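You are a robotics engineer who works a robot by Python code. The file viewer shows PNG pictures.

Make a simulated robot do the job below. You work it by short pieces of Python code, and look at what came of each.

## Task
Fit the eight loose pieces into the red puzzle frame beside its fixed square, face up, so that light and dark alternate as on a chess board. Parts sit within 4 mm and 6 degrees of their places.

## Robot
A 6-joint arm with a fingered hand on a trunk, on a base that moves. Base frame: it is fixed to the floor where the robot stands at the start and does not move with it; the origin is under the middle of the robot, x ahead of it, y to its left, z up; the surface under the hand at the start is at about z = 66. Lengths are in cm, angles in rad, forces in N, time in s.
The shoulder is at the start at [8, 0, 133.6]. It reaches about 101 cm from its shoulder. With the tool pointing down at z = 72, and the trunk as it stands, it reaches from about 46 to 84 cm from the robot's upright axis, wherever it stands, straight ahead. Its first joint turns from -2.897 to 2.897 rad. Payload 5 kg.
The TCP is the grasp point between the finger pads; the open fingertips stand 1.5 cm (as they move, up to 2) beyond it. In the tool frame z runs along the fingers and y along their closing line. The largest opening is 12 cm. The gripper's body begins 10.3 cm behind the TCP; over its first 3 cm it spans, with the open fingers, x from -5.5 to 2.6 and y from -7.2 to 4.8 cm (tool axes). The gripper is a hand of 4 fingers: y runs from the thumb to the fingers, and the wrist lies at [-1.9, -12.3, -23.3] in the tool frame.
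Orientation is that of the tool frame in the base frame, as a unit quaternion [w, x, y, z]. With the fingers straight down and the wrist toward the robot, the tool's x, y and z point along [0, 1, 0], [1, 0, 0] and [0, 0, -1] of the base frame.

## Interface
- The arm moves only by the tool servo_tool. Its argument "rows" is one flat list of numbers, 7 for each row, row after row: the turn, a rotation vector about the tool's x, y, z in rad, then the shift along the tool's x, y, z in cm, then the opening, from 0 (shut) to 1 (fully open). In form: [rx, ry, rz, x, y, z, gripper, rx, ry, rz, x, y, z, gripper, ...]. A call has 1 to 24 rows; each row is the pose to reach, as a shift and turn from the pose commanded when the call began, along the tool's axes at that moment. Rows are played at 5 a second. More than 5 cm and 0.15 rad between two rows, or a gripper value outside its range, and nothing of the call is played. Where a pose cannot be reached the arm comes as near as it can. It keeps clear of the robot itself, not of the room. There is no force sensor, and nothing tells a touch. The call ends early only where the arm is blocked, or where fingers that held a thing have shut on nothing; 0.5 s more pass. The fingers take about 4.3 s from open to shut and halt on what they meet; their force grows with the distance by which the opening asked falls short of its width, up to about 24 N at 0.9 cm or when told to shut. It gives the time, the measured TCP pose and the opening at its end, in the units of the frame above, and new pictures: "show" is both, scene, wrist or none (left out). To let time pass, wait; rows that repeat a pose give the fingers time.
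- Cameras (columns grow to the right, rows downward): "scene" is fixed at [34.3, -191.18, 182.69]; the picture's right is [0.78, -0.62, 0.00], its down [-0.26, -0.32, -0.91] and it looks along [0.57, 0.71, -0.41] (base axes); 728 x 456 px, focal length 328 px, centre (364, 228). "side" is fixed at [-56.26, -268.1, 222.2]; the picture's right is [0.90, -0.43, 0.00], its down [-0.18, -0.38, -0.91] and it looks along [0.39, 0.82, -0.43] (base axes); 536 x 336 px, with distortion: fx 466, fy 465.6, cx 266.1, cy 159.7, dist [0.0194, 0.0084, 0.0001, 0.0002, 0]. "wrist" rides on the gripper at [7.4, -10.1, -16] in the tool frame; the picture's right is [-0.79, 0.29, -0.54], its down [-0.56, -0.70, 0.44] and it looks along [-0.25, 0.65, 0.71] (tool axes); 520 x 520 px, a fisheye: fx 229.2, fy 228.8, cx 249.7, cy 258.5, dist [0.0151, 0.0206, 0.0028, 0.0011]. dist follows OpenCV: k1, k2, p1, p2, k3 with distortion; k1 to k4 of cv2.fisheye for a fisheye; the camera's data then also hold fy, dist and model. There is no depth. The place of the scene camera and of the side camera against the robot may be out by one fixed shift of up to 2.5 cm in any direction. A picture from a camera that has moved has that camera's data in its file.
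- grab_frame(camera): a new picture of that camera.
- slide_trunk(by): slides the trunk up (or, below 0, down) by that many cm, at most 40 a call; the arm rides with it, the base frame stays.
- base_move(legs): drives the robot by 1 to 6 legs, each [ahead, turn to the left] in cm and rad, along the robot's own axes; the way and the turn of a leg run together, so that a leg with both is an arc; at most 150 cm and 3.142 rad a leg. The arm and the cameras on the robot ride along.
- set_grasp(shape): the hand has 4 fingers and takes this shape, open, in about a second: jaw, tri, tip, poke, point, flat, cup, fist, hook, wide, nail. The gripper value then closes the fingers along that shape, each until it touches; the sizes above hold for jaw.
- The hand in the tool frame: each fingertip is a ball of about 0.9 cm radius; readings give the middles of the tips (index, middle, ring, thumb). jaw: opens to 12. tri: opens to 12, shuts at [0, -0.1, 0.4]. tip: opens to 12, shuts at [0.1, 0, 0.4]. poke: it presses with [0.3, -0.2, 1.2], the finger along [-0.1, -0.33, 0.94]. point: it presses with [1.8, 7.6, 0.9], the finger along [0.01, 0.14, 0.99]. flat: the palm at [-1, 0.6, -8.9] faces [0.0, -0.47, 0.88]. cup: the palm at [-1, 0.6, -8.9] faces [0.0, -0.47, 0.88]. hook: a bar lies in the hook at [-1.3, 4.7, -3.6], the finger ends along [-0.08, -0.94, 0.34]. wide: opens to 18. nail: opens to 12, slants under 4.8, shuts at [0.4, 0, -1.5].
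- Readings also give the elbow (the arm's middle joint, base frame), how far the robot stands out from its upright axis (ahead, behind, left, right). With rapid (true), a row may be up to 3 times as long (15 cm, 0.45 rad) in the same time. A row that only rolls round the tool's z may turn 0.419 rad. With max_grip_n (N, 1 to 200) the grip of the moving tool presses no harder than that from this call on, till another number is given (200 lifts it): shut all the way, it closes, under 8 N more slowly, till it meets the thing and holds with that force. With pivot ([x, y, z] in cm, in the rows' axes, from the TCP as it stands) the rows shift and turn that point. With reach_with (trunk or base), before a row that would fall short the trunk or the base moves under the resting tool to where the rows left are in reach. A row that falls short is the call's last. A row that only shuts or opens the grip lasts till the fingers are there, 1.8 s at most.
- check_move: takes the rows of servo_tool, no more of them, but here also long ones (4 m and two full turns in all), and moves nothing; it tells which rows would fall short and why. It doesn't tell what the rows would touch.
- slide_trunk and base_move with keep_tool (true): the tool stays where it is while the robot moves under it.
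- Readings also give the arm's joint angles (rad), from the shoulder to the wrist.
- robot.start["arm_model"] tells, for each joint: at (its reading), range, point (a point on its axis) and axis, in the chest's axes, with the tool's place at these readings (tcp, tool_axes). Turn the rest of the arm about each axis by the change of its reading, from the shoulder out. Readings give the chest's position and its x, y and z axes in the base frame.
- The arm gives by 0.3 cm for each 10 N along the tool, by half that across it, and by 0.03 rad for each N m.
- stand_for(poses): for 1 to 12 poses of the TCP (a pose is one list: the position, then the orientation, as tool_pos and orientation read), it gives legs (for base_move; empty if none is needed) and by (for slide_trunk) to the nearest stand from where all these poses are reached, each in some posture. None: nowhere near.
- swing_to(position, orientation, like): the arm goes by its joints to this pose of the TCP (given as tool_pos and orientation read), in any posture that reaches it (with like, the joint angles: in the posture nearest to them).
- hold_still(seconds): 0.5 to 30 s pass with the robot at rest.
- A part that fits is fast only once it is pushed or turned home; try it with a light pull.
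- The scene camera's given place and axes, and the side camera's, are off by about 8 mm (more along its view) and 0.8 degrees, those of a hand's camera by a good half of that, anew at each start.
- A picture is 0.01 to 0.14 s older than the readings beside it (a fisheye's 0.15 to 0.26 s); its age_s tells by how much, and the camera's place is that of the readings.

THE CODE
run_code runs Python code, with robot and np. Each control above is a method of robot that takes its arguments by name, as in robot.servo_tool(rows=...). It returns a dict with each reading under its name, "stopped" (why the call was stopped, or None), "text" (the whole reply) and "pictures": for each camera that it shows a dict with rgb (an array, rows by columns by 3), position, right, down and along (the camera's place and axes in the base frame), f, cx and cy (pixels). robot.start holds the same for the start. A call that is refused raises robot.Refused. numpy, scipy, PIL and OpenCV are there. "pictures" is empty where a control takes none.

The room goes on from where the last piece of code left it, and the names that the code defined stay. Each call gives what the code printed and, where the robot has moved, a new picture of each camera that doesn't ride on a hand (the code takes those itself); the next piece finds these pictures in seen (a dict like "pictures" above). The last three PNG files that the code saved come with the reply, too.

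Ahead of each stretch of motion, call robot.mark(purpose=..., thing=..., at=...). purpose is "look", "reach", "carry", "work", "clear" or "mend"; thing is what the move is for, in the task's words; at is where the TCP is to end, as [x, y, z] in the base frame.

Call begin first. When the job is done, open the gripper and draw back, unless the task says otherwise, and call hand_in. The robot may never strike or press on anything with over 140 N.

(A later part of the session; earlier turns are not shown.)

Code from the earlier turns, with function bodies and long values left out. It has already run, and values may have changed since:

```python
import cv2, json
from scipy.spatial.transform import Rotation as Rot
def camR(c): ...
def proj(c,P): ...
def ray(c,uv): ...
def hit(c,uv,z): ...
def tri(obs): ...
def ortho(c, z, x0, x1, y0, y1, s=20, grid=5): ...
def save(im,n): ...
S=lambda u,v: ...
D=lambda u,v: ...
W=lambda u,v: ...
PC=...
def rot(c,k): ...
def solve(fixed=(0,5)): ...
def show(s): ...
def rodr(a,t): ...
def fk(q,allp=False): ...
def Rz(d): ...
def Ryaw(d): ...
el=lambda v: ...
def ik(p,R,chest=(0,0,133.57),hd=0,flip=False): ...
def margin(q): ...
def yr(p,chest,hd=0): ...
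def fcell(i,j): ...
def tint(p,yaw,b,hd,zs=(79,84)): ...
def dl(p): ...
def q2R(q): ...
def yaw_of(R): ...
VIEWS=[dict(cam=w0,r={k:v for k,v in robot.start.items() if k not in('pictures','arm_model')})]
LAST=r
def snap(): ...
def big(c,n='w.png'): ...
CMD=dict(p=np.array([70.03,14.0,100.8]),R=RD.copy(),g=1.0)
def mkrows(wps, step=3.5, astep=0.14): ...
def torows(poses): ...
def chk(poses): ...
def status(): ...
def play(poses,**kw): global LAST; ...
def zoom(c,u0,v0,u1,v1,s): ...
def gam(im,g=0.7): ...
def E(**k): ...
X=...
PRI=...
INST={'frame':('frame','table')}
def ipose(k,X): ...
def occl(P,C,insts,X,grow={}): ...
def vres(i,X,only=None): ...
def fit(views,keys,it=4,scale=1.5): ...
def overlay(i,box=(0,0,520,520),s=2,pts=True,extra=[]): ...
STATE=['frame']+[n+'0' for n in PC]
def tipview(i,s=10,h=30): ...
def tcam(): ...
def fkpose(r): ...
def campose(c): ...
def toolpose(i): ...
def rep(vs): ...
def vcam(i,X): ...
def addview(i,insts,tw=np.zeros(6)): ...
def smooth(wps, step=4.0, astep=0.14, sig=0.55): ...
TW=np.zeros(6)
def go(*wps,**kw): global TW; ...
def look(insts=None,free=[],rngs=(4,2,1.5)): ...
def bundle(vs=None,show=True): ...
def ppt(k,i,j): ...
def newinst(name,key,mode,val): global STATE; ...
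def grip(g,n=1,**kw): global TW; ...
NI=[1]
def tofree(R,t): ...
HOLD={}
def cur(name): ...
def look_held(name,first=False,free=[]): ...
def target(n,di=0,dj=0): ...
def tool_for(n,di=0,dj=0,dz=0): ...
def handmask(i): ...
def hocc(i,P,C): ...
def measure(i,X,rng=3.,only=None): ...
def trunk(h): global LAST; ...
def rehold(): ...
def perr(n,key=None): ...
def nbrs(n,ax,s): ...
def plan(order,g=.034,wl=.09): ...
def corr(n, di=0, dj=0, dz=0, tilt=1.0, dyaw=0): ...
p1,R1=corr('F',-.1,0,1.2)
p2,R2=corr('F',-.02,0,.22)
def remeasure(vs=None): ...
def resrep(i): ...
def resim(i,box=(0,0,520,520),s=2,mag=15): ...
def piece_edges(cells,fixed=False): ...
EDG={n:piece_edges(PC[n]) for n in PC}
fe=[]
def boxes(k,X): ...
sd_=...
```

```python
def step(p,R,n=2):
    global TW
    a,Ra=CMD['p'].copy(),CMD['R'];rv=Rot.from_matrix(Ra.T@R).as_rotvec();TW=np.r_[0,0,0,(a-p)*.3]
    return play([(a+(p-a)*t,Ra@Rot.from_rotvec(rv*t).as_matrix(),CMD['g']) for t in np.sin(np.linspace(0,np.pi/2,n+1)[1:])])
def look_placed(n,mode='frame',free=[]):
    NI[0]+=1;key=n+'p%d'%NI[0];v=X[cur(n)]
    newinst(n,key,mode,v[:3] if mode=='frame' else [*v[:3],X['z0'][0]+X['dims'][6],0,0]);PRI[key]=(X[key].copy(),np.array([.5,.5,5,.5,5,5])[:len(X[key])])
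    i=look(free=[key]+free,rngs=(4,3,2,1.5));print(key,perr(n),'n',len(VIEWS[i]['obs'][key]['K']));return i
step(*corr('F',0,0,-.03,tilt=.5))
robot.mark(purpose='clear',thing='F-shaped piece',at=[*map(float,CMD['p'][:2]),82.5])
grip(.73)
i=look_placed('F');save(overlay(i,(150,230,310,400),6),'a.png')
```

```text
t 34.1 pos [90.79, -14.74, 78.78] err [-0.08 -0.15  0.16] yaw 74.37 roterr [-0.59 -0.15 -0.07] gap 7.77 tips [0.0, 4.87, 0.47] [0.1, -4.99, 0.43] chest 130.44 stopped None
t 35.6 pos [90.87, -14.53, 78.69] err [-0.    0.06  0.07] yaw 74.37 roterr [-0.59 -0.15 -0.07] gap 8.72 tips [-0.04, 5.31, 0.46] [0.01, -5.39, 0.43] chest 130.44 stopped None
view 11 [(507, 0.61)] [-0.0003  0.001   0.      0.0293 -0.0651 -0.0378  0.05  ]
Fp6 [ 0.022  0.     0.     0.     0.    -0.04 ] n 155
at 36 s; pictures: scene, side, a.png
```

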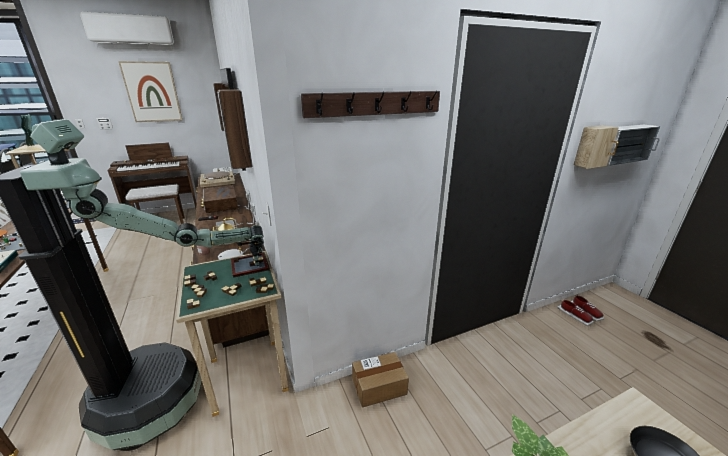

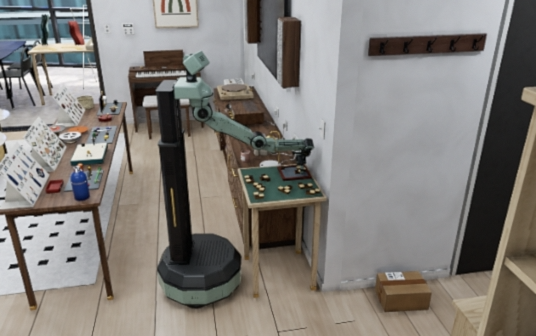

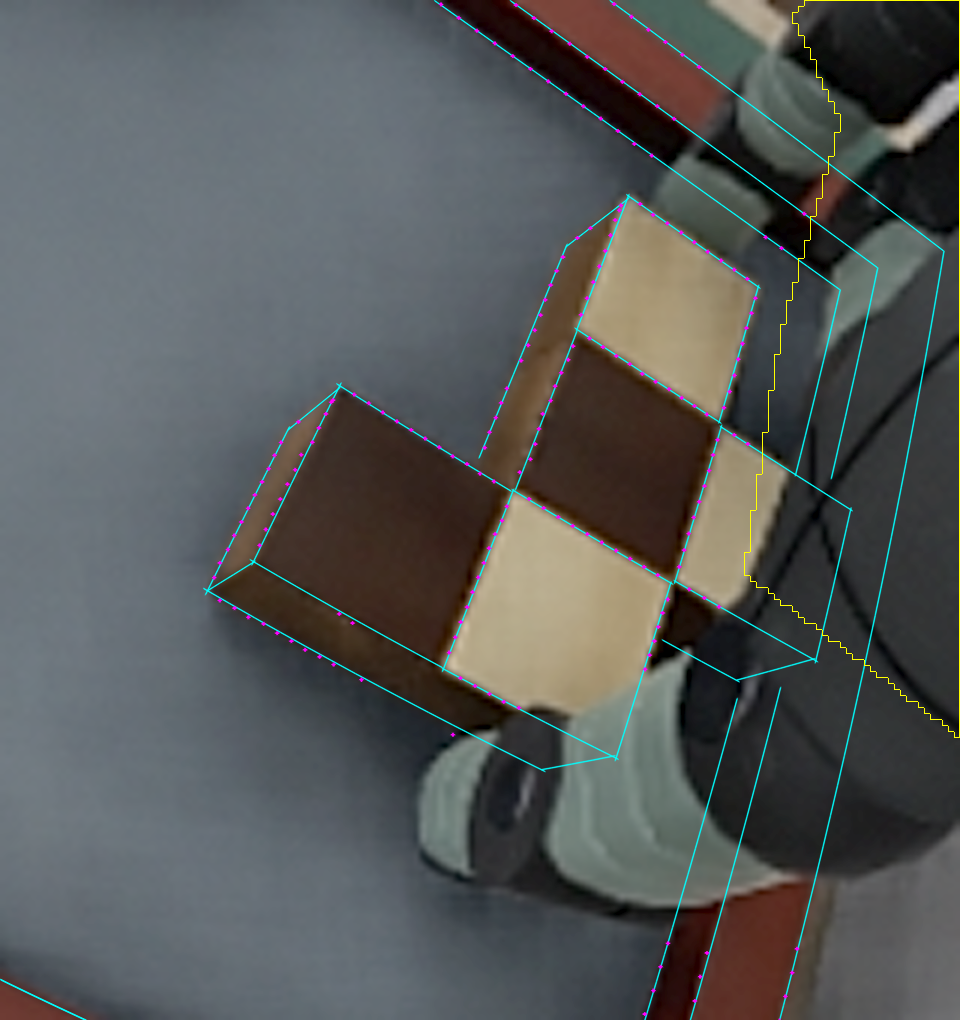

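```python
def gopen(w): return float(np.clip(w/11.9,0,1))
GR={'T4':((-.5,0),0,2),'U':((.4,0),90,3),'V':((.5,.1),0,2),'T5':((1,0),0,3),'L':((.95,0),-90,1)}
def gpose(n):
    (i,j),a,w_=GR[n];k=cur(n);return ppt(k,i,j),X[k][2]+a,gopen(w_*2.81+1.3)
def reach(n,lift=3.2,hov=2.2):
    gp,yw,g=gpose(n);robot.mark(purpose='reach',thing=NAME[n],at=[*map(float,gp)])
    go((CMD['p']+[0,0,lift],CMD['R'],None,1.6),(gp+[0,0,hov+2],yw,g),(gp+[0,0,hov],yw,g,1.5))
    return relook(n)
def relook(n):
    old=cur(n);NI[0]+=1;key=n+'t%d'%NI[0];newinst(n,key,'table',X[old]);PRI[key]=(X[key].copy(),np.array([1,1,5.]))
    i=look(free=[key]);print(key,X[key].round(3),'moved',(X[key]-X[old]).round(3),'n',len(VIEWS[i]['obs'].get(key,{'K':[]})['K']));return i
NAME={'T4':'small T-shaped piece','U':'U-shaped piece','V':'small corner piece','T5':'large T-shaped piece','L':'L-shaped piece','S':'S-shaped piece','W':'W-shaped piece'}
i=reach('T4');save(overlay(i,(130,200,330,420),5),'a.png')
def ahead(r):
    x,y,h=r['robot x, y, heading'];return r['stands out'][0]-((r['tool_pos'][0]-x)*np.cos(h)+(r['tool_pos'][1]-y)*np.sin(h))
print([ (round(ahead(v['r']),1),round(yaw_of(q2R(v['r']['orientation']))),v['r']['finger_gap']) for v in VIEWS])
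save(np.hstack([ortho(vcam(j,X),66,90,115,-10,30,14) for j in(2,10)]),'b.png')
```

```text
t 39.1 pos [63.28, -13.88, 80.71] err [ 0.   -0.05  0.14] yaw 5.51 roterr [-0.48 -0.18  0.33] gap 6.93 tips [-0.06, 4.37, 0.48] [0.01, -4.49, 0.29] chest 130.44 stopped None
view 12 [(752, 0.83)] [ 1.40e-03 -1.00e-04 -5.00e-04 -4.77e-02 -3.77e-02  2.46e-02  1.70e-01]
T4t7 [ 64.668 -13.681   5.088] moved [-0.011  0.025 -0.101] n 124
[(np.float64(9.3), 0, 11.95), (np.float64(6.9), 0, 11.61), (np.float64(6.4), -60, 11.61), (np.float64(6.9), -108, 11.61), (np.float64(7.5), -109, 10.33), (np.float64(7.4), -109, 10.08), (np.float64(7.1), -107, 10.08), (np.float64(7.1), -107, 7.84), (np.float64(6.4), -15, 7.78), (np.float64(8.7), 74, 7.78), (np.float64(8.7), 74, 7.78), (np.float64(8.7), 74, 8.72), (np.float64(6.2), 6, 6.93)]
at 39 s; pictures: scene, side, a.png, b.png
```

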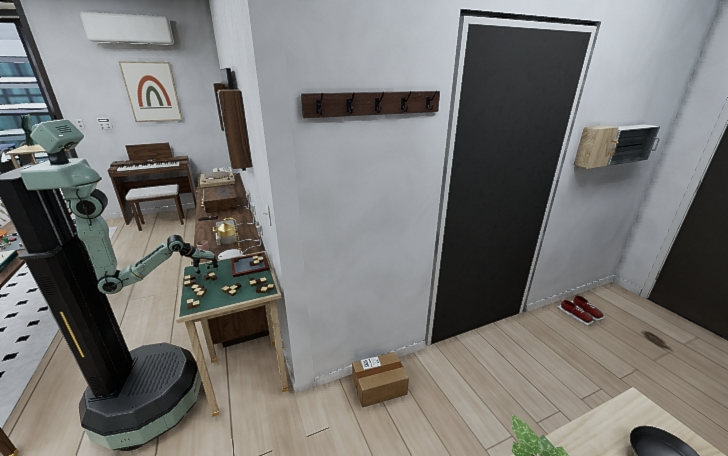

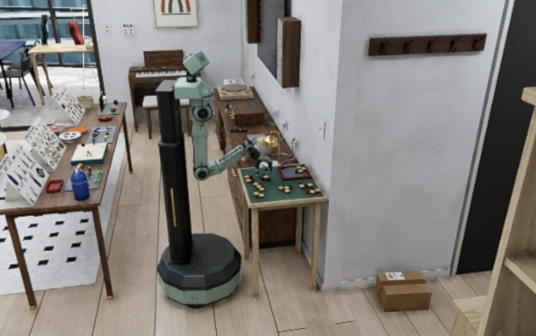

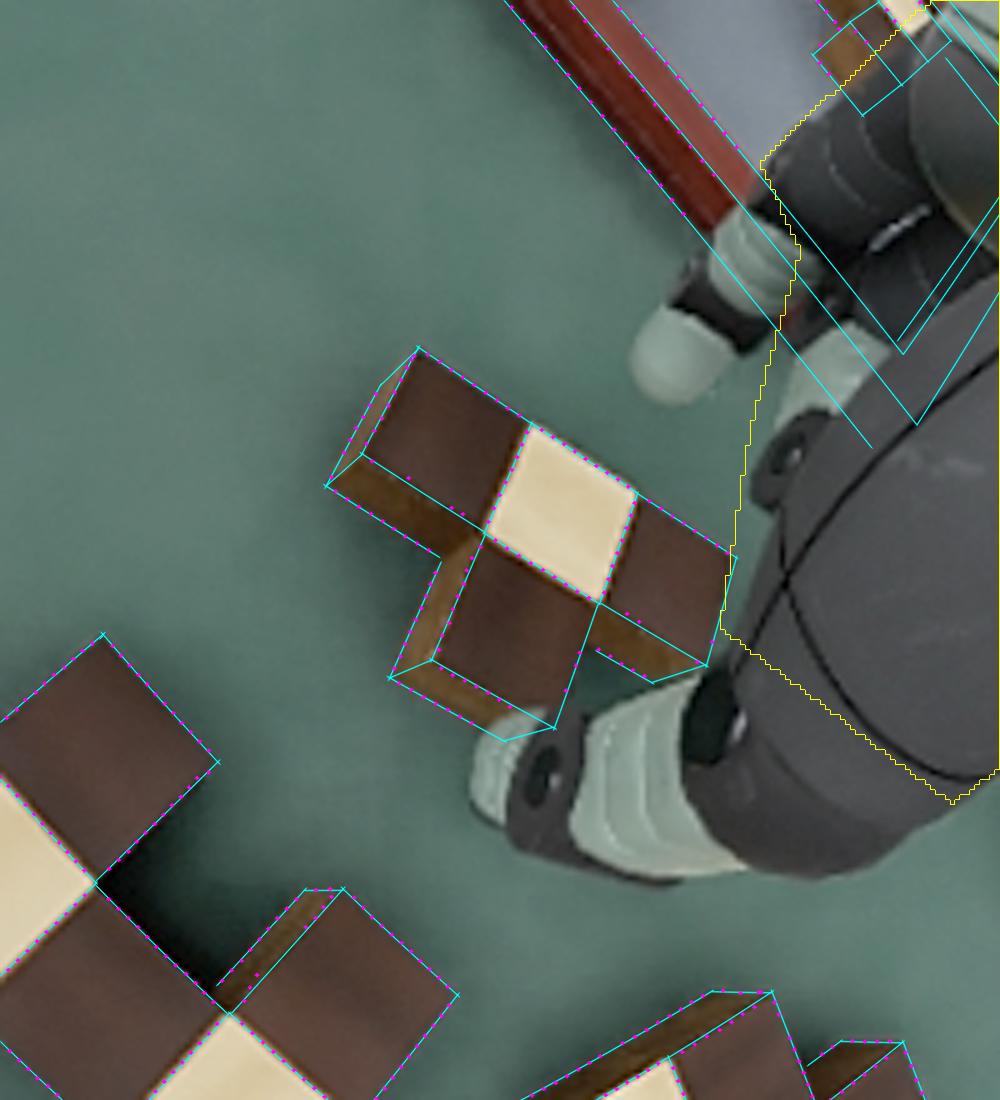

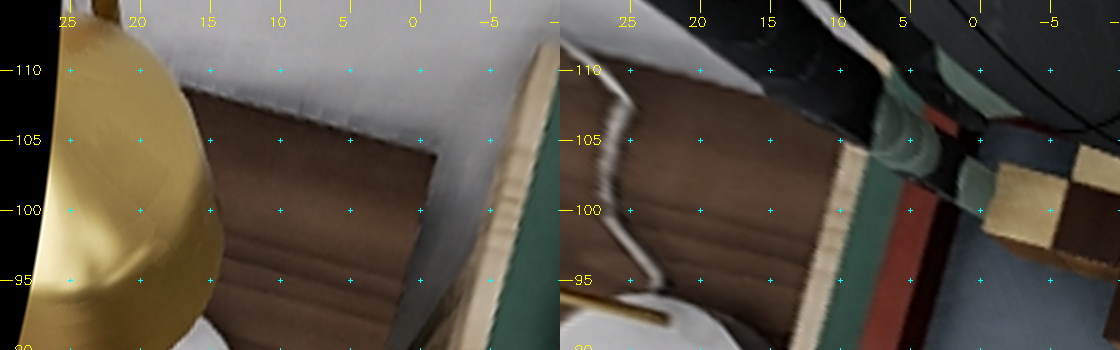

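```python
def pick(n,dz,R=None,force=8):
    gp,yw,g=gpose(n);R=Ryaw(yw) if R is None else R;gp=gp-R@np.array([.05,0,0])
    go((gp+[0,0,1.5],R,None,1.),(gp+[0,0,dz],R,None,1.))
    old=X[cur(n)].copy();i=relook(n)
    if np.linalg.norm(X[cur(n)][:2]-old[:2])>.25 or len(VIEWS[i]['obs'].get(cur(n),{'K':[]})['K'])<50: print('NOT CLOSED');return i
    grip(0.,max_grip_n=force);return look_held(n,True)
i=pick('T4',-.08);save(overlay(i,(170,230,330,400),6),'a.png')
```

```text
t 40.4 pos [63.28, -13.86, 78.34] err [ 0.01 -0.    0.05] yaw 5.11 roterr [-0.56 -0.11  0.02] gap 6.93 tips [-0.06, 4.37, 0.48] [0.01, -4.49, 0.29] chest 130.44 stopped None
view 13 [(791, 0.86)] [ 0.002   0.0008  0.0008 -0.0489  0.0132  0.0318  0.1752]
T4t8 [ 64.67  -13.677   5.143] moved [0.001 0.004 0.055] n 116
t 42.1 pos [63.28, -13.85, 78.37] err [0.01 0.01 0.08] yaw 5.11 roterr [-0.56 -0.11  0.02] gap 4.84 tips [0.03, 3.35, 0.46] [-0.02, -3.62, 0.42] chest 130.44 stopped None
view 14 [(795, 0.85)] [ 0.0018  0.0005  0.0001 -0.0584  0.013   0.012   0.05  ]
T4h9 [ 64.439 -13.689   4.746  76.419  -0.197   0.417] n 112 in tool: top [0.013 1.275 0.021] normal [-0.23  0.5 ] yaw -0.31 tcp-cmd [-0.087  0.049  0.085]
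at 42 s; pictures: scene, side, a.png
```

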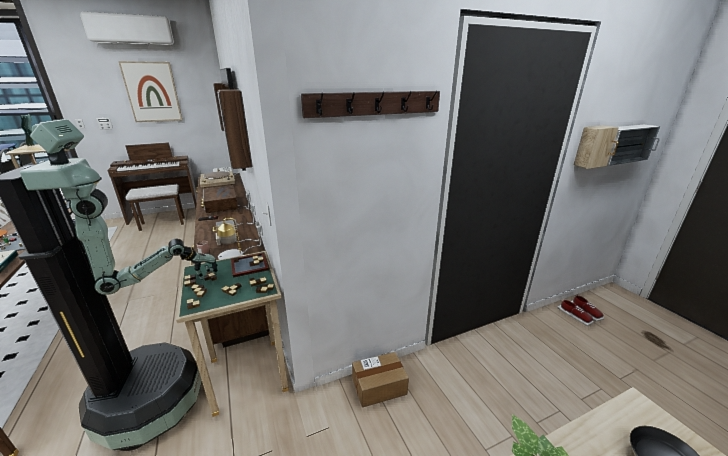

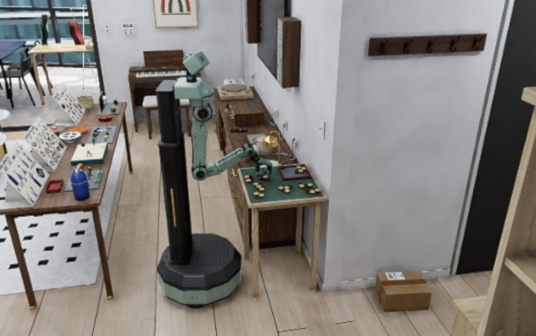

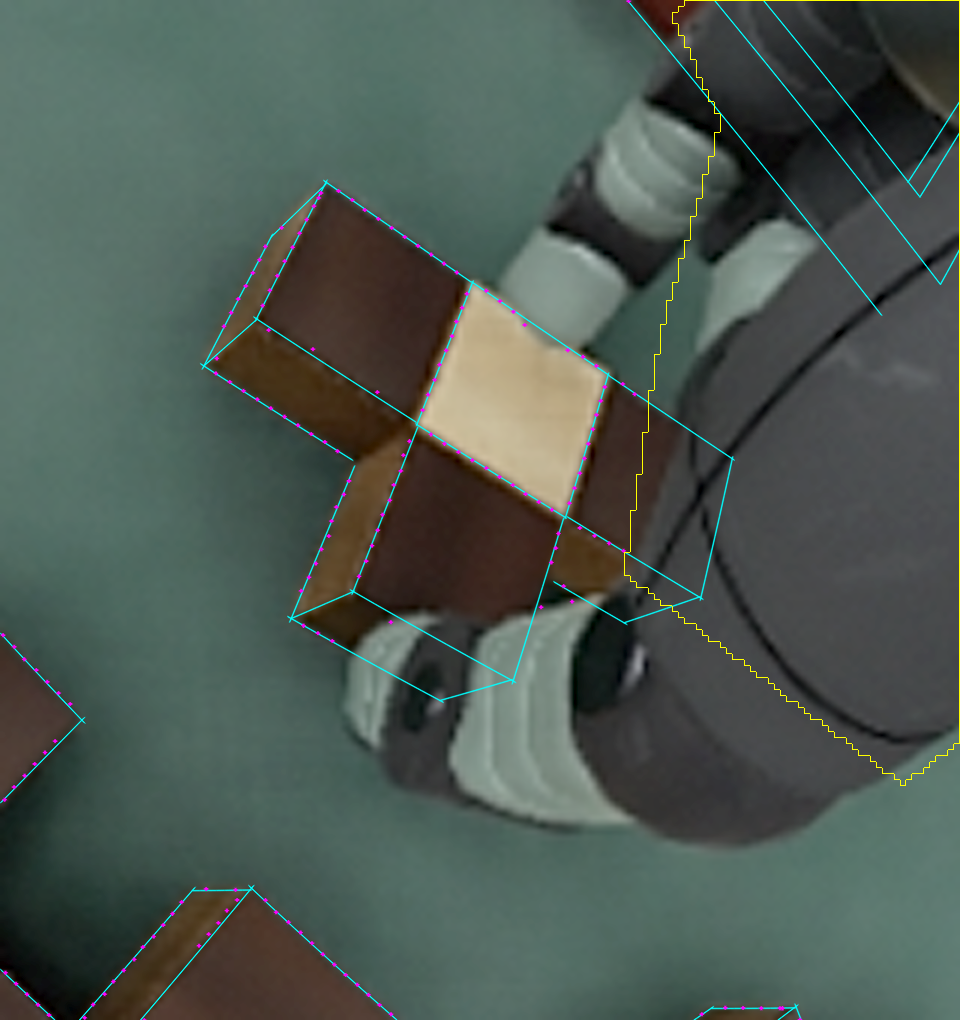

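```python
def rects(n,R,t,g=.055):
    c=X['dims'][0];cs={(i,j) for i,j,l in PC[n]};out=[]
    for i,j in cs:
        for a,b in((i+1,j),(i,j+1)):
            if (a,b) in cs:
                x0,y0,x1,y1=(i-.5)*c+g,(j-.5)*c+g,(a+.5)*c-g,(b+.5)*c-g;out.append((np.array([[x0,y0,0],[x1,y0,0],[x1,y1,0],[x0,y1,0]])@R.T+t)[:,:2])
    return out
def sep(A,B):
    s=-9
    for P in(A,B):
        for e in(P[1]-P[0],P[2]-P[1]):
            e=e/np.linalg.norm(e);a,b=A@e,B@e;s=max(s,a.min()-b.max(),b.min()-a.max())
    return s
def obstacles(n):
    R,t=ipose('frame',X);o=[]
    for nm,(lo,hi) in zip(['far','near','left','right','#'],boxes('frame',X)): o.append((nm,(np.array([[lo[0],lo[1],0],[hi[0],lo[1],0],[hi[0],hi[1],0],[lo[0],hi[1],0]])@R.T+t)[:,:2]))
    for k in STATE:
        if INST[k][1]=='frame' and INST[k][0]!=n: o+=[(INST[k][0],r) for r in rects(INST[k][0],*ipose(k,X))]
    return o
def gaps(n,di=None,dj=None,ob=None):
    rs=rects(n,*(ipose(cur(n),X) if di is None else target(n,di,dj)));d={}
    for nm,B in (ob or obstacles(n)): d[nm]=min(d.get(nm,9),min(sep(A,B) for A in rs))
    return {k:round(float(v),3) for k,v in d.items() if v<1.2}
def window(n):
    R,t=target(n);rs=rects(n,R,t);ob=[(a,B) for a,B in obstacles(n) if min(sep(A,B) for A in rs)<1.];ds=np.arange(-.3,.301,.02)
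    M=np.array([[min([1,*gaps(n,a,b,ob).values()]) for b in ds] for a in ds]);a,b=np.unravel_index((M-1e-3*(ds[:,None]**2+ds**2)).argmax(),M.shape)
    print(n,'best %.3f'%M.max(),'i',ds[M[:,b]>=0][[0,-1]].round(2),'j',ds[M[a]>=0][[0,-1]].round(2))
def carry(n,di=0,dj=0,dz=2.45,via=[]):
    p,Rt=tool_for(n,di,dj,dz);robot.mark(purpose='carry',thing=NAME[n],at=[*map(float,p-[0,0,dz])])
    go((CMD['p']+[0,0,3.6],CMD['R'],None,1.6),*via,(p+[0,0,1.3],Rt,None),(p,Rt,None,.9))
    i=look_held(n);print('err',perr(n),gaps(n));return i
bundle();rehold();print(perr('F'));window('T4')
i=carry('T4',.02,0);save(overlay(i,(100,180,360,440),4),'a.png')
```

```text
dims [ 2.8117  0.0397  1.9314  8.5022 10.0367  1.7709  0.6857  0.0629  0.0166
 -0.0181  0.0451  0.0458] [0.0031 0.002  0.0053 0.0092 0.0107 0.0076 0.0083 0.0027 0.0016 0.0041
 0.0093 0.0018]
z0 [76.4383] [0.1954]
he [-0.0038  0.0046 -0.004  -0.1521 -0.1293  0.0503] [0.001  0.0009 0.0009 0.1078 0.0879 0.1414]
frame [ 86.2445 -14.7701 -15.4182] [0.0235 0.0235 0.0673]
[ 0.025 -0.003  0.     0.     0.    -0.036]
T4 best 0.102 i [-0.08  0.12] j [-0.12  0.1 ]
t 45.0 pos [90.68, -20.44, 81.69] err [ 0.   -0.05  0.16] yaw -14.95 roterr [-0.29  0.07  0.22] gap 4.79 tips [0.03, 3.35, 0.46] [-0.02, -3.62, 0.42] chest 130.44 stopped None
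view 15 [(869, 0.98)] [-0.      0.0005 -0.0016  0.0616 -0.0008  0.0258  0.0848]
T4h10 [ 91.986 -20.796 -14.786  79.776  -0.736  -0.61 ] n 122 in tool: top [0.007 1.292 0.067] normal [-0.03 -0.26] yaw 0.31 tcp-cmd [ 0.039 -0.047  0.233]
err [ 0.107 -0.073  2.642 -0.551 -0.78   0.632] {'far': -0.031, 'right': 0.042, 'F': 0.147}
at 45 s; pictures: scene, side, a.png
```

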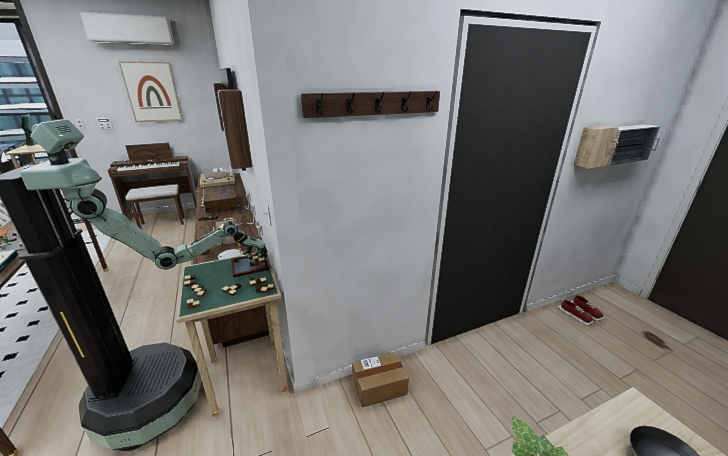

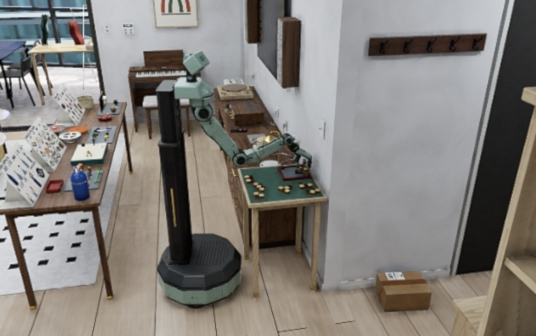

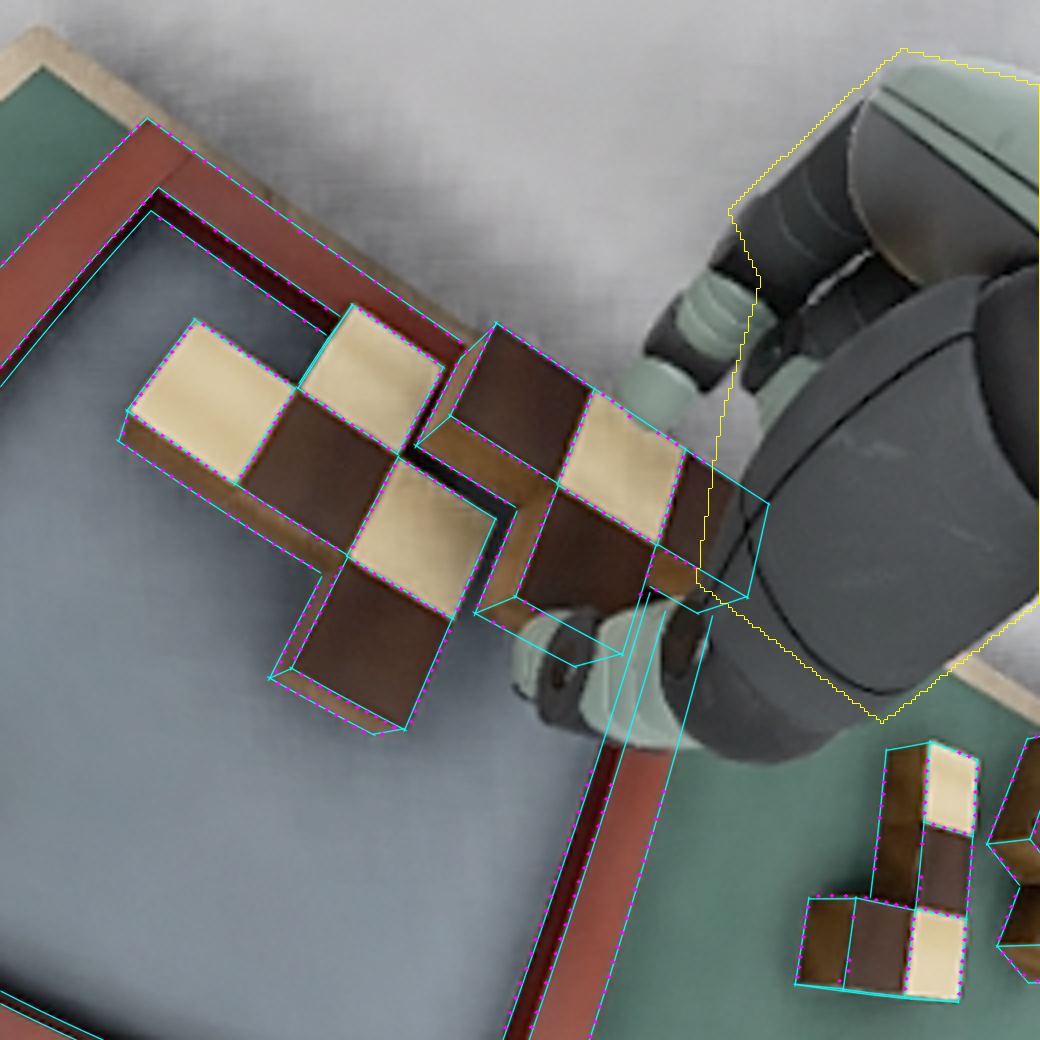

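```python
bundle();rehold();print(perr('F'),perr('T4'));window('T4');resrep(15)
p1,R1=corr('T4',.04,-.03,2.2,tilt=.7);p2,R2=corr('T4',.02,-.01,1.4,tilt=.7)
go((p1,R1,None,.5),(p2,R2,None,.5))
i=look_held('T4');print('err',perr('T4'),gaps('T4'));save(overlay(i,(120,230,320,400),5),'a.png');save(resim(i,(0,120,400,520),3),'b.png')
```

```text
dims [ 2.8091  0.0372  1.9325  8.4881 10.0278  1.7756  0.7029  0.0626  0.0157
 -0.0134  0.0328  0.043 ] [0.0027 0.0019 0.0049 0.0081 0.0095 0.0072 0.0076 0.0025 0.0015 0.0039
 0.0087 0.0017]
z0 [76.4348] [0.1821]
he [-0.0041  0.0043 -0.0042 -0.162  -0.1325  0.0711] [0.0009 0.0008 0.0008 0.1004 0.0819 0.1313]
frame [ 86.2272 -14.7572 -15.4306] [0.0209 0.0207 0.0586]
[ 0.023 -0.033  0.     0.     0.    -0.131] [ 0.113 -0.084  2.631 -0.536 -0.733  0.649]
T4 best 0.087 i [-0.08  0.1 ] j [-0.1   0.06]
15 0.72 {'D': (73, 0.08), 'Df': (105, 0.15), 'L': (130, 0.03), 'R': (172, 0.03), 'Rb': (40, 0.27), 'Rf': (86, 0.11), 'bot': (127, -0.07), 'int': (110, -0.03), 'ver': (26, 0.11)}
t 46.2 pos [90.54, -20.38, 80.4] err [-0.08 -0.07  0.1 ] yaw -15.53 roterr [-0.22 -0.32  0.3 ] gap 4.79 tips [0.03, 3.35, 0.46] [-0.02, -3.62, 0.42] chest 130.44 stopped None
view 16 [(883, 0.78)] [ 7.000e-04 -1.000e-04  2.000e-04  3.460e-02 -3.700e-02  6.210e-02
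  1.866e-01]
T4h11 [ 9.1916e+01 -2.0684e+01 -1.5248e+01  7.8499e+01 -8.4000e-02 -4.2500e-01] n 91 in tool: top [0.007 1.3   0.079] normal [ 0.01 -0.06] yaw 0.30 tcp-cmd [ 0.024 -0.032  0.199]
err [ 0.038  0.012  1.356  0.031 -0.432  0.182] {'far': 0.065, 'right': 0.125, 'F': 0.049}
at 46 s; pictures: scene, side, a.png, b.png
```

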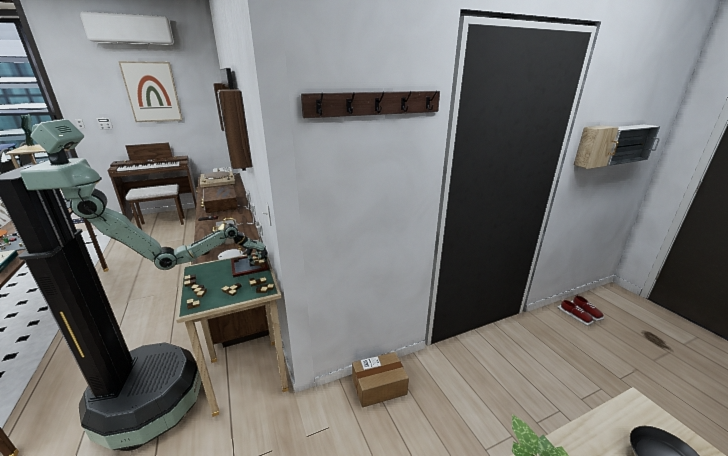

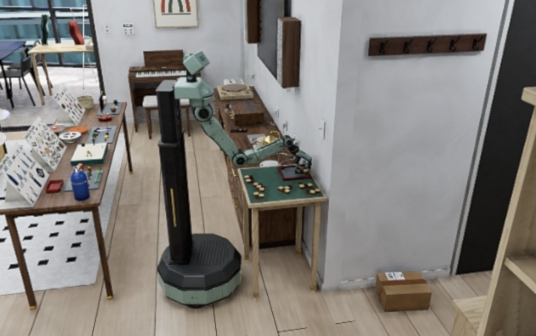

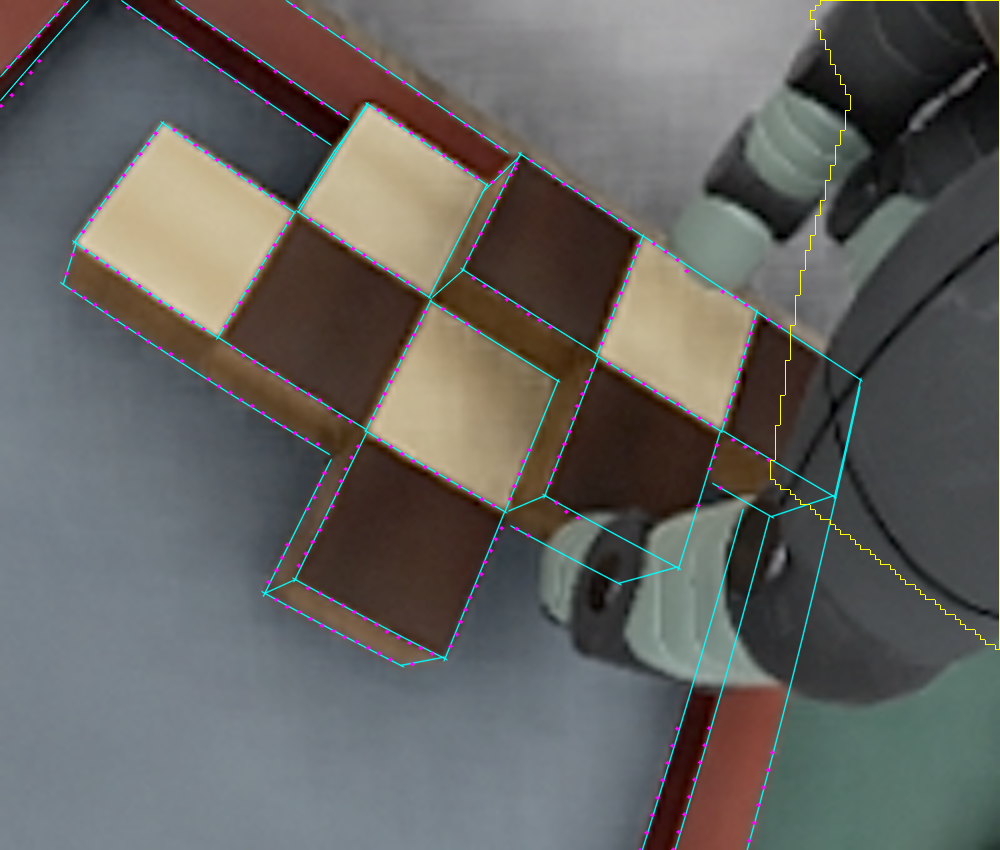

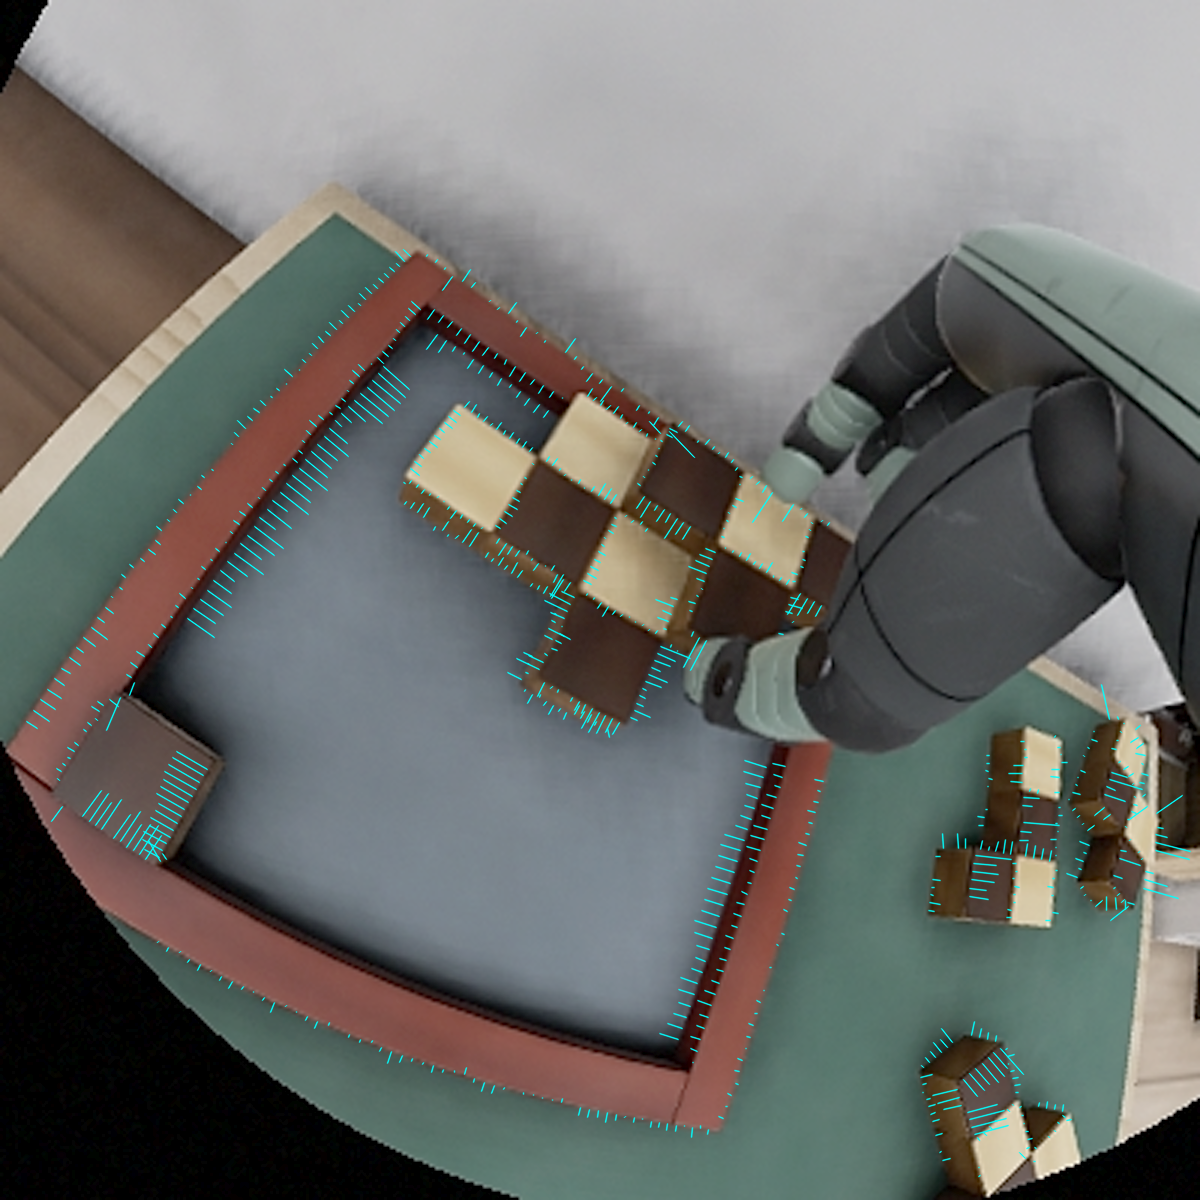

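```python
_measure=measure
def measure(i,X,rng=3.,only=None):
    _measure(i,X,rng,only)
    for k,o in VIEWS[i]['obs'].items():
        if 'adj' in o: continue
        f=np.where(o['K']=='Rb',2.5,np.where(o['K']=='Df',1.5,np.where((o['K']=='bot')&(INST[k][1]!='free'),1.6,1.)))
        if k=='frame': f=f*np.where(np.isin(o['K'],['D','Df','bot','ver']),2,1)
        o['sig']=o['sig']*f;o['adj']=1
remeasure();bundle();rehold();print(perr('F'),perr('T4'),gaps('T4'));window('T4')
step(*corr('T4',.02,0,.42,tilt=.5),n=4)
i=look_held('T4');print('err',perr('T4'),gaps('T4'));save(overlay(i,(120,230,320,400),5),'a.png')
```

```text
dims [ 2.80590e+00  3.59000e-02  1.93510e+00  8.48470e+00  1.00253e+01
  1.80150e+00  7.46000e-01  5.95000e-02  1.66000e-02 -2.00000e-04
  2.84000e-02  4.08000e-02] [0.0027 0.0019 0.0063 0.0076 0.0089 0.0094 0.0096 0.0027 0.0015 0.0068
 0.0136 0.0018]
z0 [76.409] [0.1712]
he [-0.0045  0.0041 -0.0047 -0.1587 -0.1289  0.0761] [0.0009 0.0008 0.0007 0.0944 0.0772 0.1235]
frame [ 86.2203 -14.7472 -15.4285] [0.0195 0.0192 0.0544]
[ 0.022 -0.043  0.     0.     0.    -0.135] [ 0.034  0.008  1.348  0.095 -0.243  0.178] {'far': 0.075, 'right': 0.128, 'F': 0.042}
T4 best 0.082 i [-0.08  0.12] j [-0.12  0.04]
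t 47.2 pos [90.63, -20.34, 79.52] err [ 0.02 -0.03  0.14] yaw -16.01 roterr [-0.27 -0.36 -0.01] gap 4.79 tips [0.03, 3.35, 0.46] [-0.02, -3.62, 0.42] chest 130.44 stopped None
view 17 [(948, 0.75)] [ 0.0008 -0.0003 -0.0004 -0.0108  0.0479 -0.0041  0.0371]
T4h12 [ 91.759 -20.617 -17.311  77.664  -1.574   1.112] n 78 in tool: top [ 0.08   1.228 -0.021] normal [1.85 0.99] yaw -1.22 tcp-cmd [-0.017  0.01   0.193]
err [-0.114  0.048  0.516 -1.823  0.623 -1.882] {'far': 0.101, 'right': 0.106, 'F': -0.09}
at 47 s; pictures: scene, side, a.png
```

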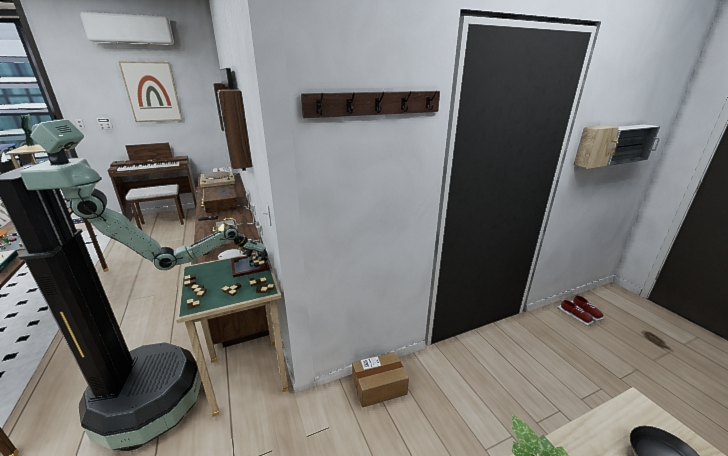

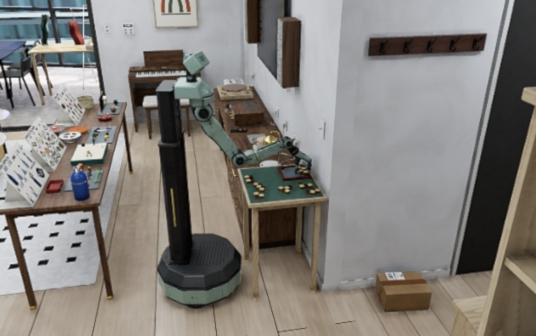

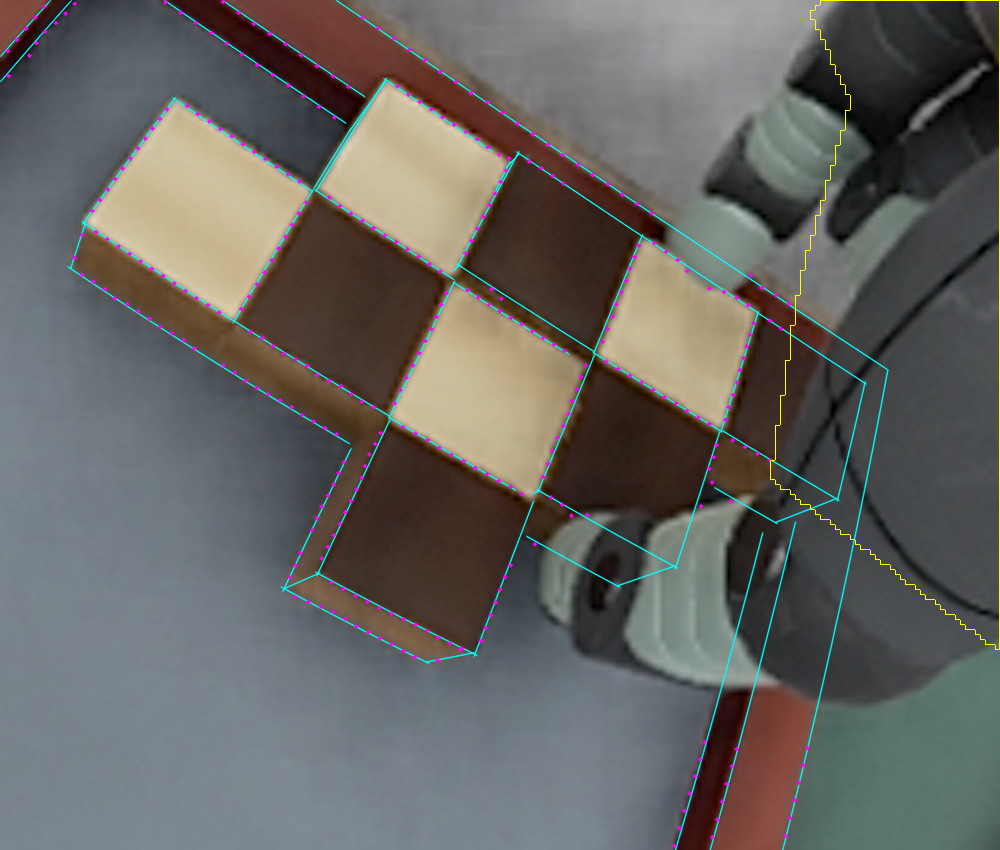

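```python
VIEWS[17]['skip']=['T4h12'];VIEWS[17]['obs'].pop('T4h12');X['T4h12'][:3]=X['T4h11'][:3]
def look_placed(n,mode='frame',free=[],rngs=(2,1.5,1.5)):
    NI[0]+=1;key=n+'p%d'%NI[0];v=X[cur(n)]
    newinst(n,key,mode,v[:3] if mode=='frame' else [*v[:3],X['z0'][0]+X['dims'][6],0,0]);PRI[key]=(X[key].copy(),np.array([.3,.3,2,.5,5,5])[:len(X[key])])
    i=look(free=[key]+free,rngs=rngs);print(key,perr(n),'n',len(VIEWS[i]['obs'][key]['K']),'res %.2f'%(1.48*np.median(abs(vres(i,X,[key])))));return i
robot.mark(purpose='clear',thing=NAME['T4'],at=[*map(float,CMD['p'][:2]),90.])
grip(gopen(5.7))
i=look_placed('T4');print(gaps('T4'));save(overlay(i,(120,230,320,400),5),'a.png');save(gam(zoom(VIEWS[i]['cam'],120,230,320,400,5)),'b.png')
```

```text
t 48.7 pos [90.65, -20.35, 79.57] err [ 0.04 -0.04  0.19] yaw -15.94 roterr [-0.2  -0.45  0.06] gap 5.78 tips [-0.03, 3.78, 0.5] [0.03, -3.92, 0.37] chest 130.44 stopped None
view 18 [(949, 0.68)] [ 0.0003  0.0003 -0.0004  0.0174  0.0406 -0.106   0.05  ]
T4p13 [0.007 0.004 0.    0.    0.    0.191] n 54 res 0.67
{'far': 0.101, 'right': 0.124, 'F': 0.046}
at 49 s; pictures: scene, side, a.png, b.png
```

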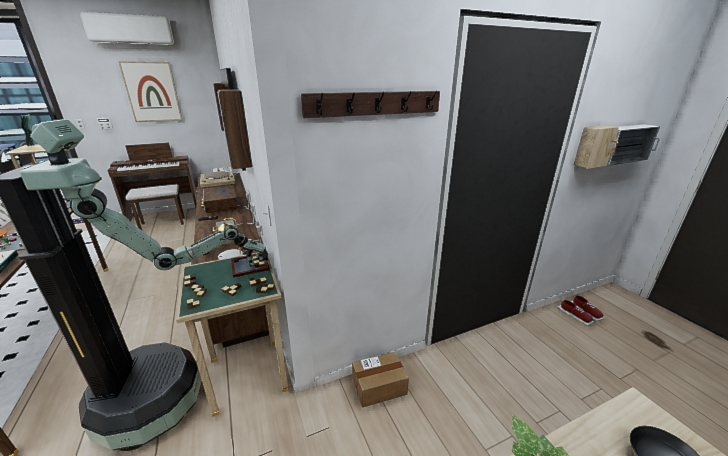

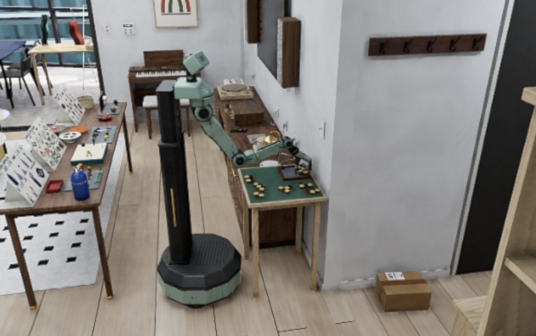

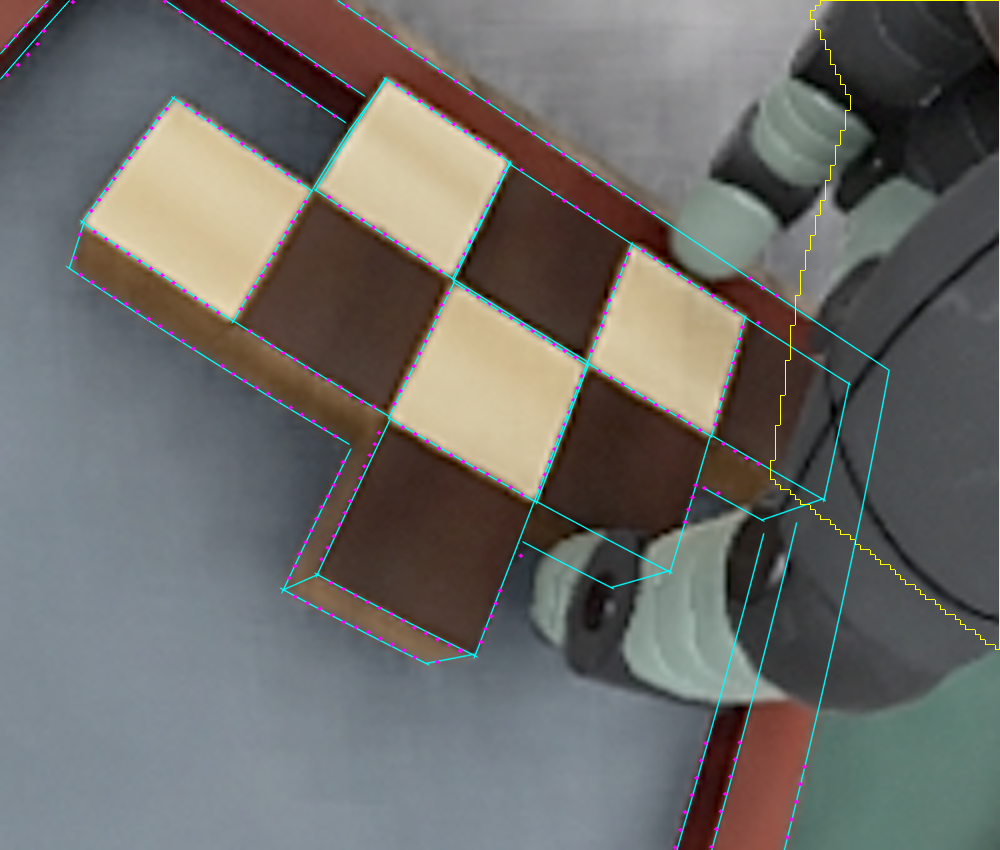

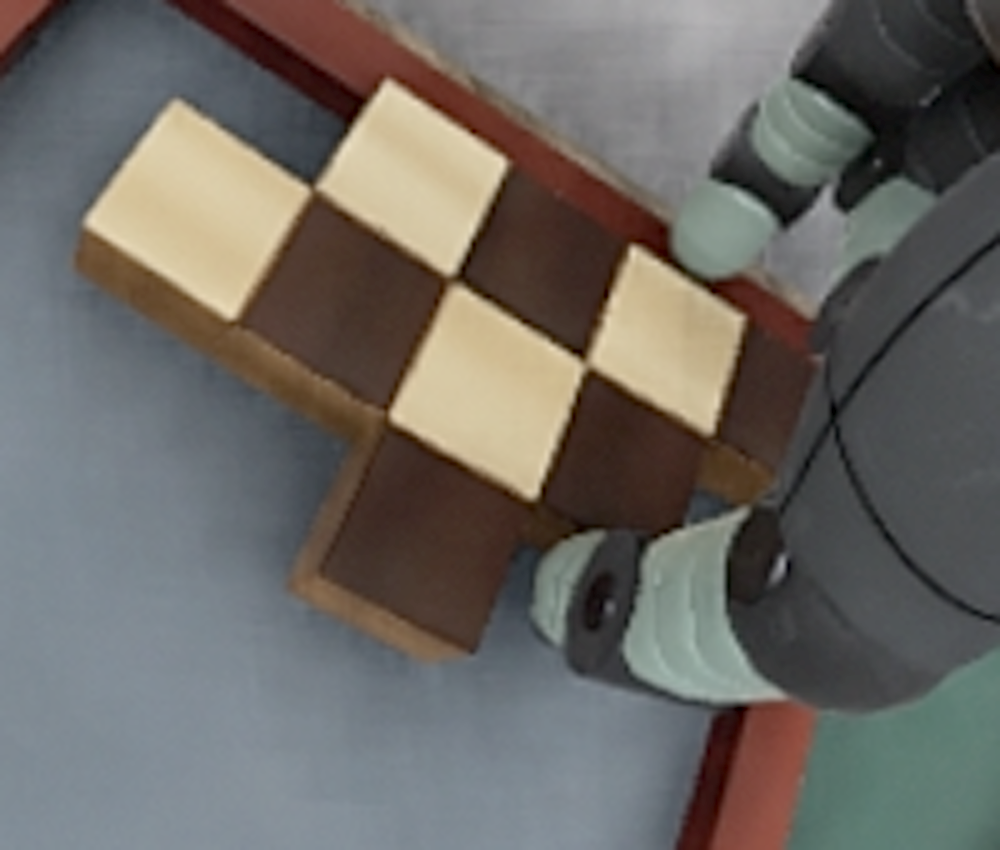

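```python
def mg(p,R,h):
    q=ik(p,Ryaw(R) if np.isscalar(R) else R,np.array([16.4,-7.06,h]),-26.05);return None if q is None else (round(float(margin(q)),2),round(float(q[3]),2))
FA=X['frame'][2];FC=X['frame'][:2]
def tilt(y,ty): return Ryaw(y)@Rot.from_rotvec([0,np.radians(ty),0]).as_matrix()
for h in(139,140,141,142,143):
    gp,yw,g=gpose('U');wp=ppt(cur('W'),0,.5);sp=ppt(cur('S'),0,.5)
    print(h,'U',[mg(gp+[0,0,z],yw,h) for z in(0,2.2,4)],'W',[mg(wp+[0,0,z],X[cur('W')][2]+90,h) for z in(0,4)],mg([*fcell(3,.5),80],FA-90,h),'T5',mg([*fcell(2,4),79.4],FA+90,h),'S',[mg(sp,tilt(X[cur('S')][2]+90,t),h) for t in(-15,-20,-25)])
print([(k,X[k].round(2)) for k in STATE])
```

```text
139 U [(0.15, 1.94), (0.1, 2.0), (0.06, 2.04)] W [(0.24, 1.87), (0.15, 1.97)] (0.38, 0.66) T5 (0.56, 0.79) S [(0.5, 0.53), (0.69, 0.72), (0.81, 0.85)]
140 U [(0.18, 1.91), (0.12, 1.97), (0.08, 2.02)] W [(0.27, 1.85), (0.17, 1.95)] (0.42, 0.59) T5 (0.59, 0.73) S [(0.39, 0.43), (0.63, 0.66), (0.76, 0.8)]
141 U [(0.2, 1.88), (0.15, 1.94), (0.11, 1.99)] W [(0.29, 1.82), (0.2, 1.92)] (0.46, 0.51) T5 (0.63, 0.68) S [None, (0.56, 0.59), (0.71, 0.74)]
142 U [(0.22, 1.85), (0.17, 1.92), (0.13, 1.96)] W [(0.31, 1.79), (0.22, 1.9)] (0.37, 0.4) T5 (0.58, 0.61) S [None, (0.47, 0.51), (0.65, 0.68)]
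143 U [(0.25, 1.82), (0.19, 1.89), (0.15, 1.94)] W [(0.33, 1.76), (0.24, 1.87)] None T5 (0.5, 0.53) S [None, (0.34, 0.38), (0.58, 0.61)]
[('frame', array([ 86.22, -14.75, -15.43])), ('U0', array([ 52.35, -10.86, -13.4 ])), ('W0', array([ 54.48, -24.43, -40.68])), ('V0', array([ 48.33, -35.12, -13.73])), ('T50', array([ 67.57, -34.9 ,  20.44])), ('L0', array([ 80.36, -35.76, -10.39])), ('S0', array([ 82.57, -45.63, -38.5 ])), ('Fp6', array([ 90.66, -14.56, 164.44])), ('T4p13', array([ 91.87, -20.67, -15.24]))]
at 49 s; pictures: none, as the robot has not moved
```

```python
z_=LAST['tool_pos'][2]
LAST=robot.slide_trunk(by=10.);CMD['p']=CMD['p']+[0,0,10.];status()
gp,yw,g=gpose('U');robot.mark(purpose='reach',thing=NAME['U'],at=[*map(float,gp)])
go((gp+[0,0,4],yw,g),(gp+[0,0,2.2],yw,g,1.5))
i=relook('U');rep([i]);print(CMD['p']);save(overlay(i,(130,200,330,420),5),'a.png')
```

```text
t 50.4 pos [90.55, -20.31, 89.4] err [-0.06 -0.    0.02] yaw -16.01 roterr [-0.11 -0.38 -0.01] gap 5.74 tips [-0.03, 3.78, 0.5] [0.03, -3.92, 0.37] chest 140.16 stopped None
t 53.7 pos [53.44, -11.19, 80.57] err [ 0.   -0.07  0.03] yaw 76.33 roterr [-0.13 -0.1  -0.27] gap 10.14 tips [0.05, 5.82, 0.43] [0.03, -5.89, 0.42] chest 140.16 stopped None
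view 19 [(516, 0.62)] [ 0.0017  0.0003  0.0007 -0.1388  0.0166  0.0401  0.1035]
Ut14 [ 52.317 -10.843 -13.284] moved [-0.03   0.016  0.116] n 164
19 tcp [ 53.37 -11.14  80.64] yaw 76.40 vs reading [-0.17  0.04  0.11] [ 0.14 -0.08 -0.02] tool axes [-0.15 -0.05  0.02]
[ 53.43909129 -11.11931544  80.54412238]
at 54 s; pictures: scene, side, a.png
```

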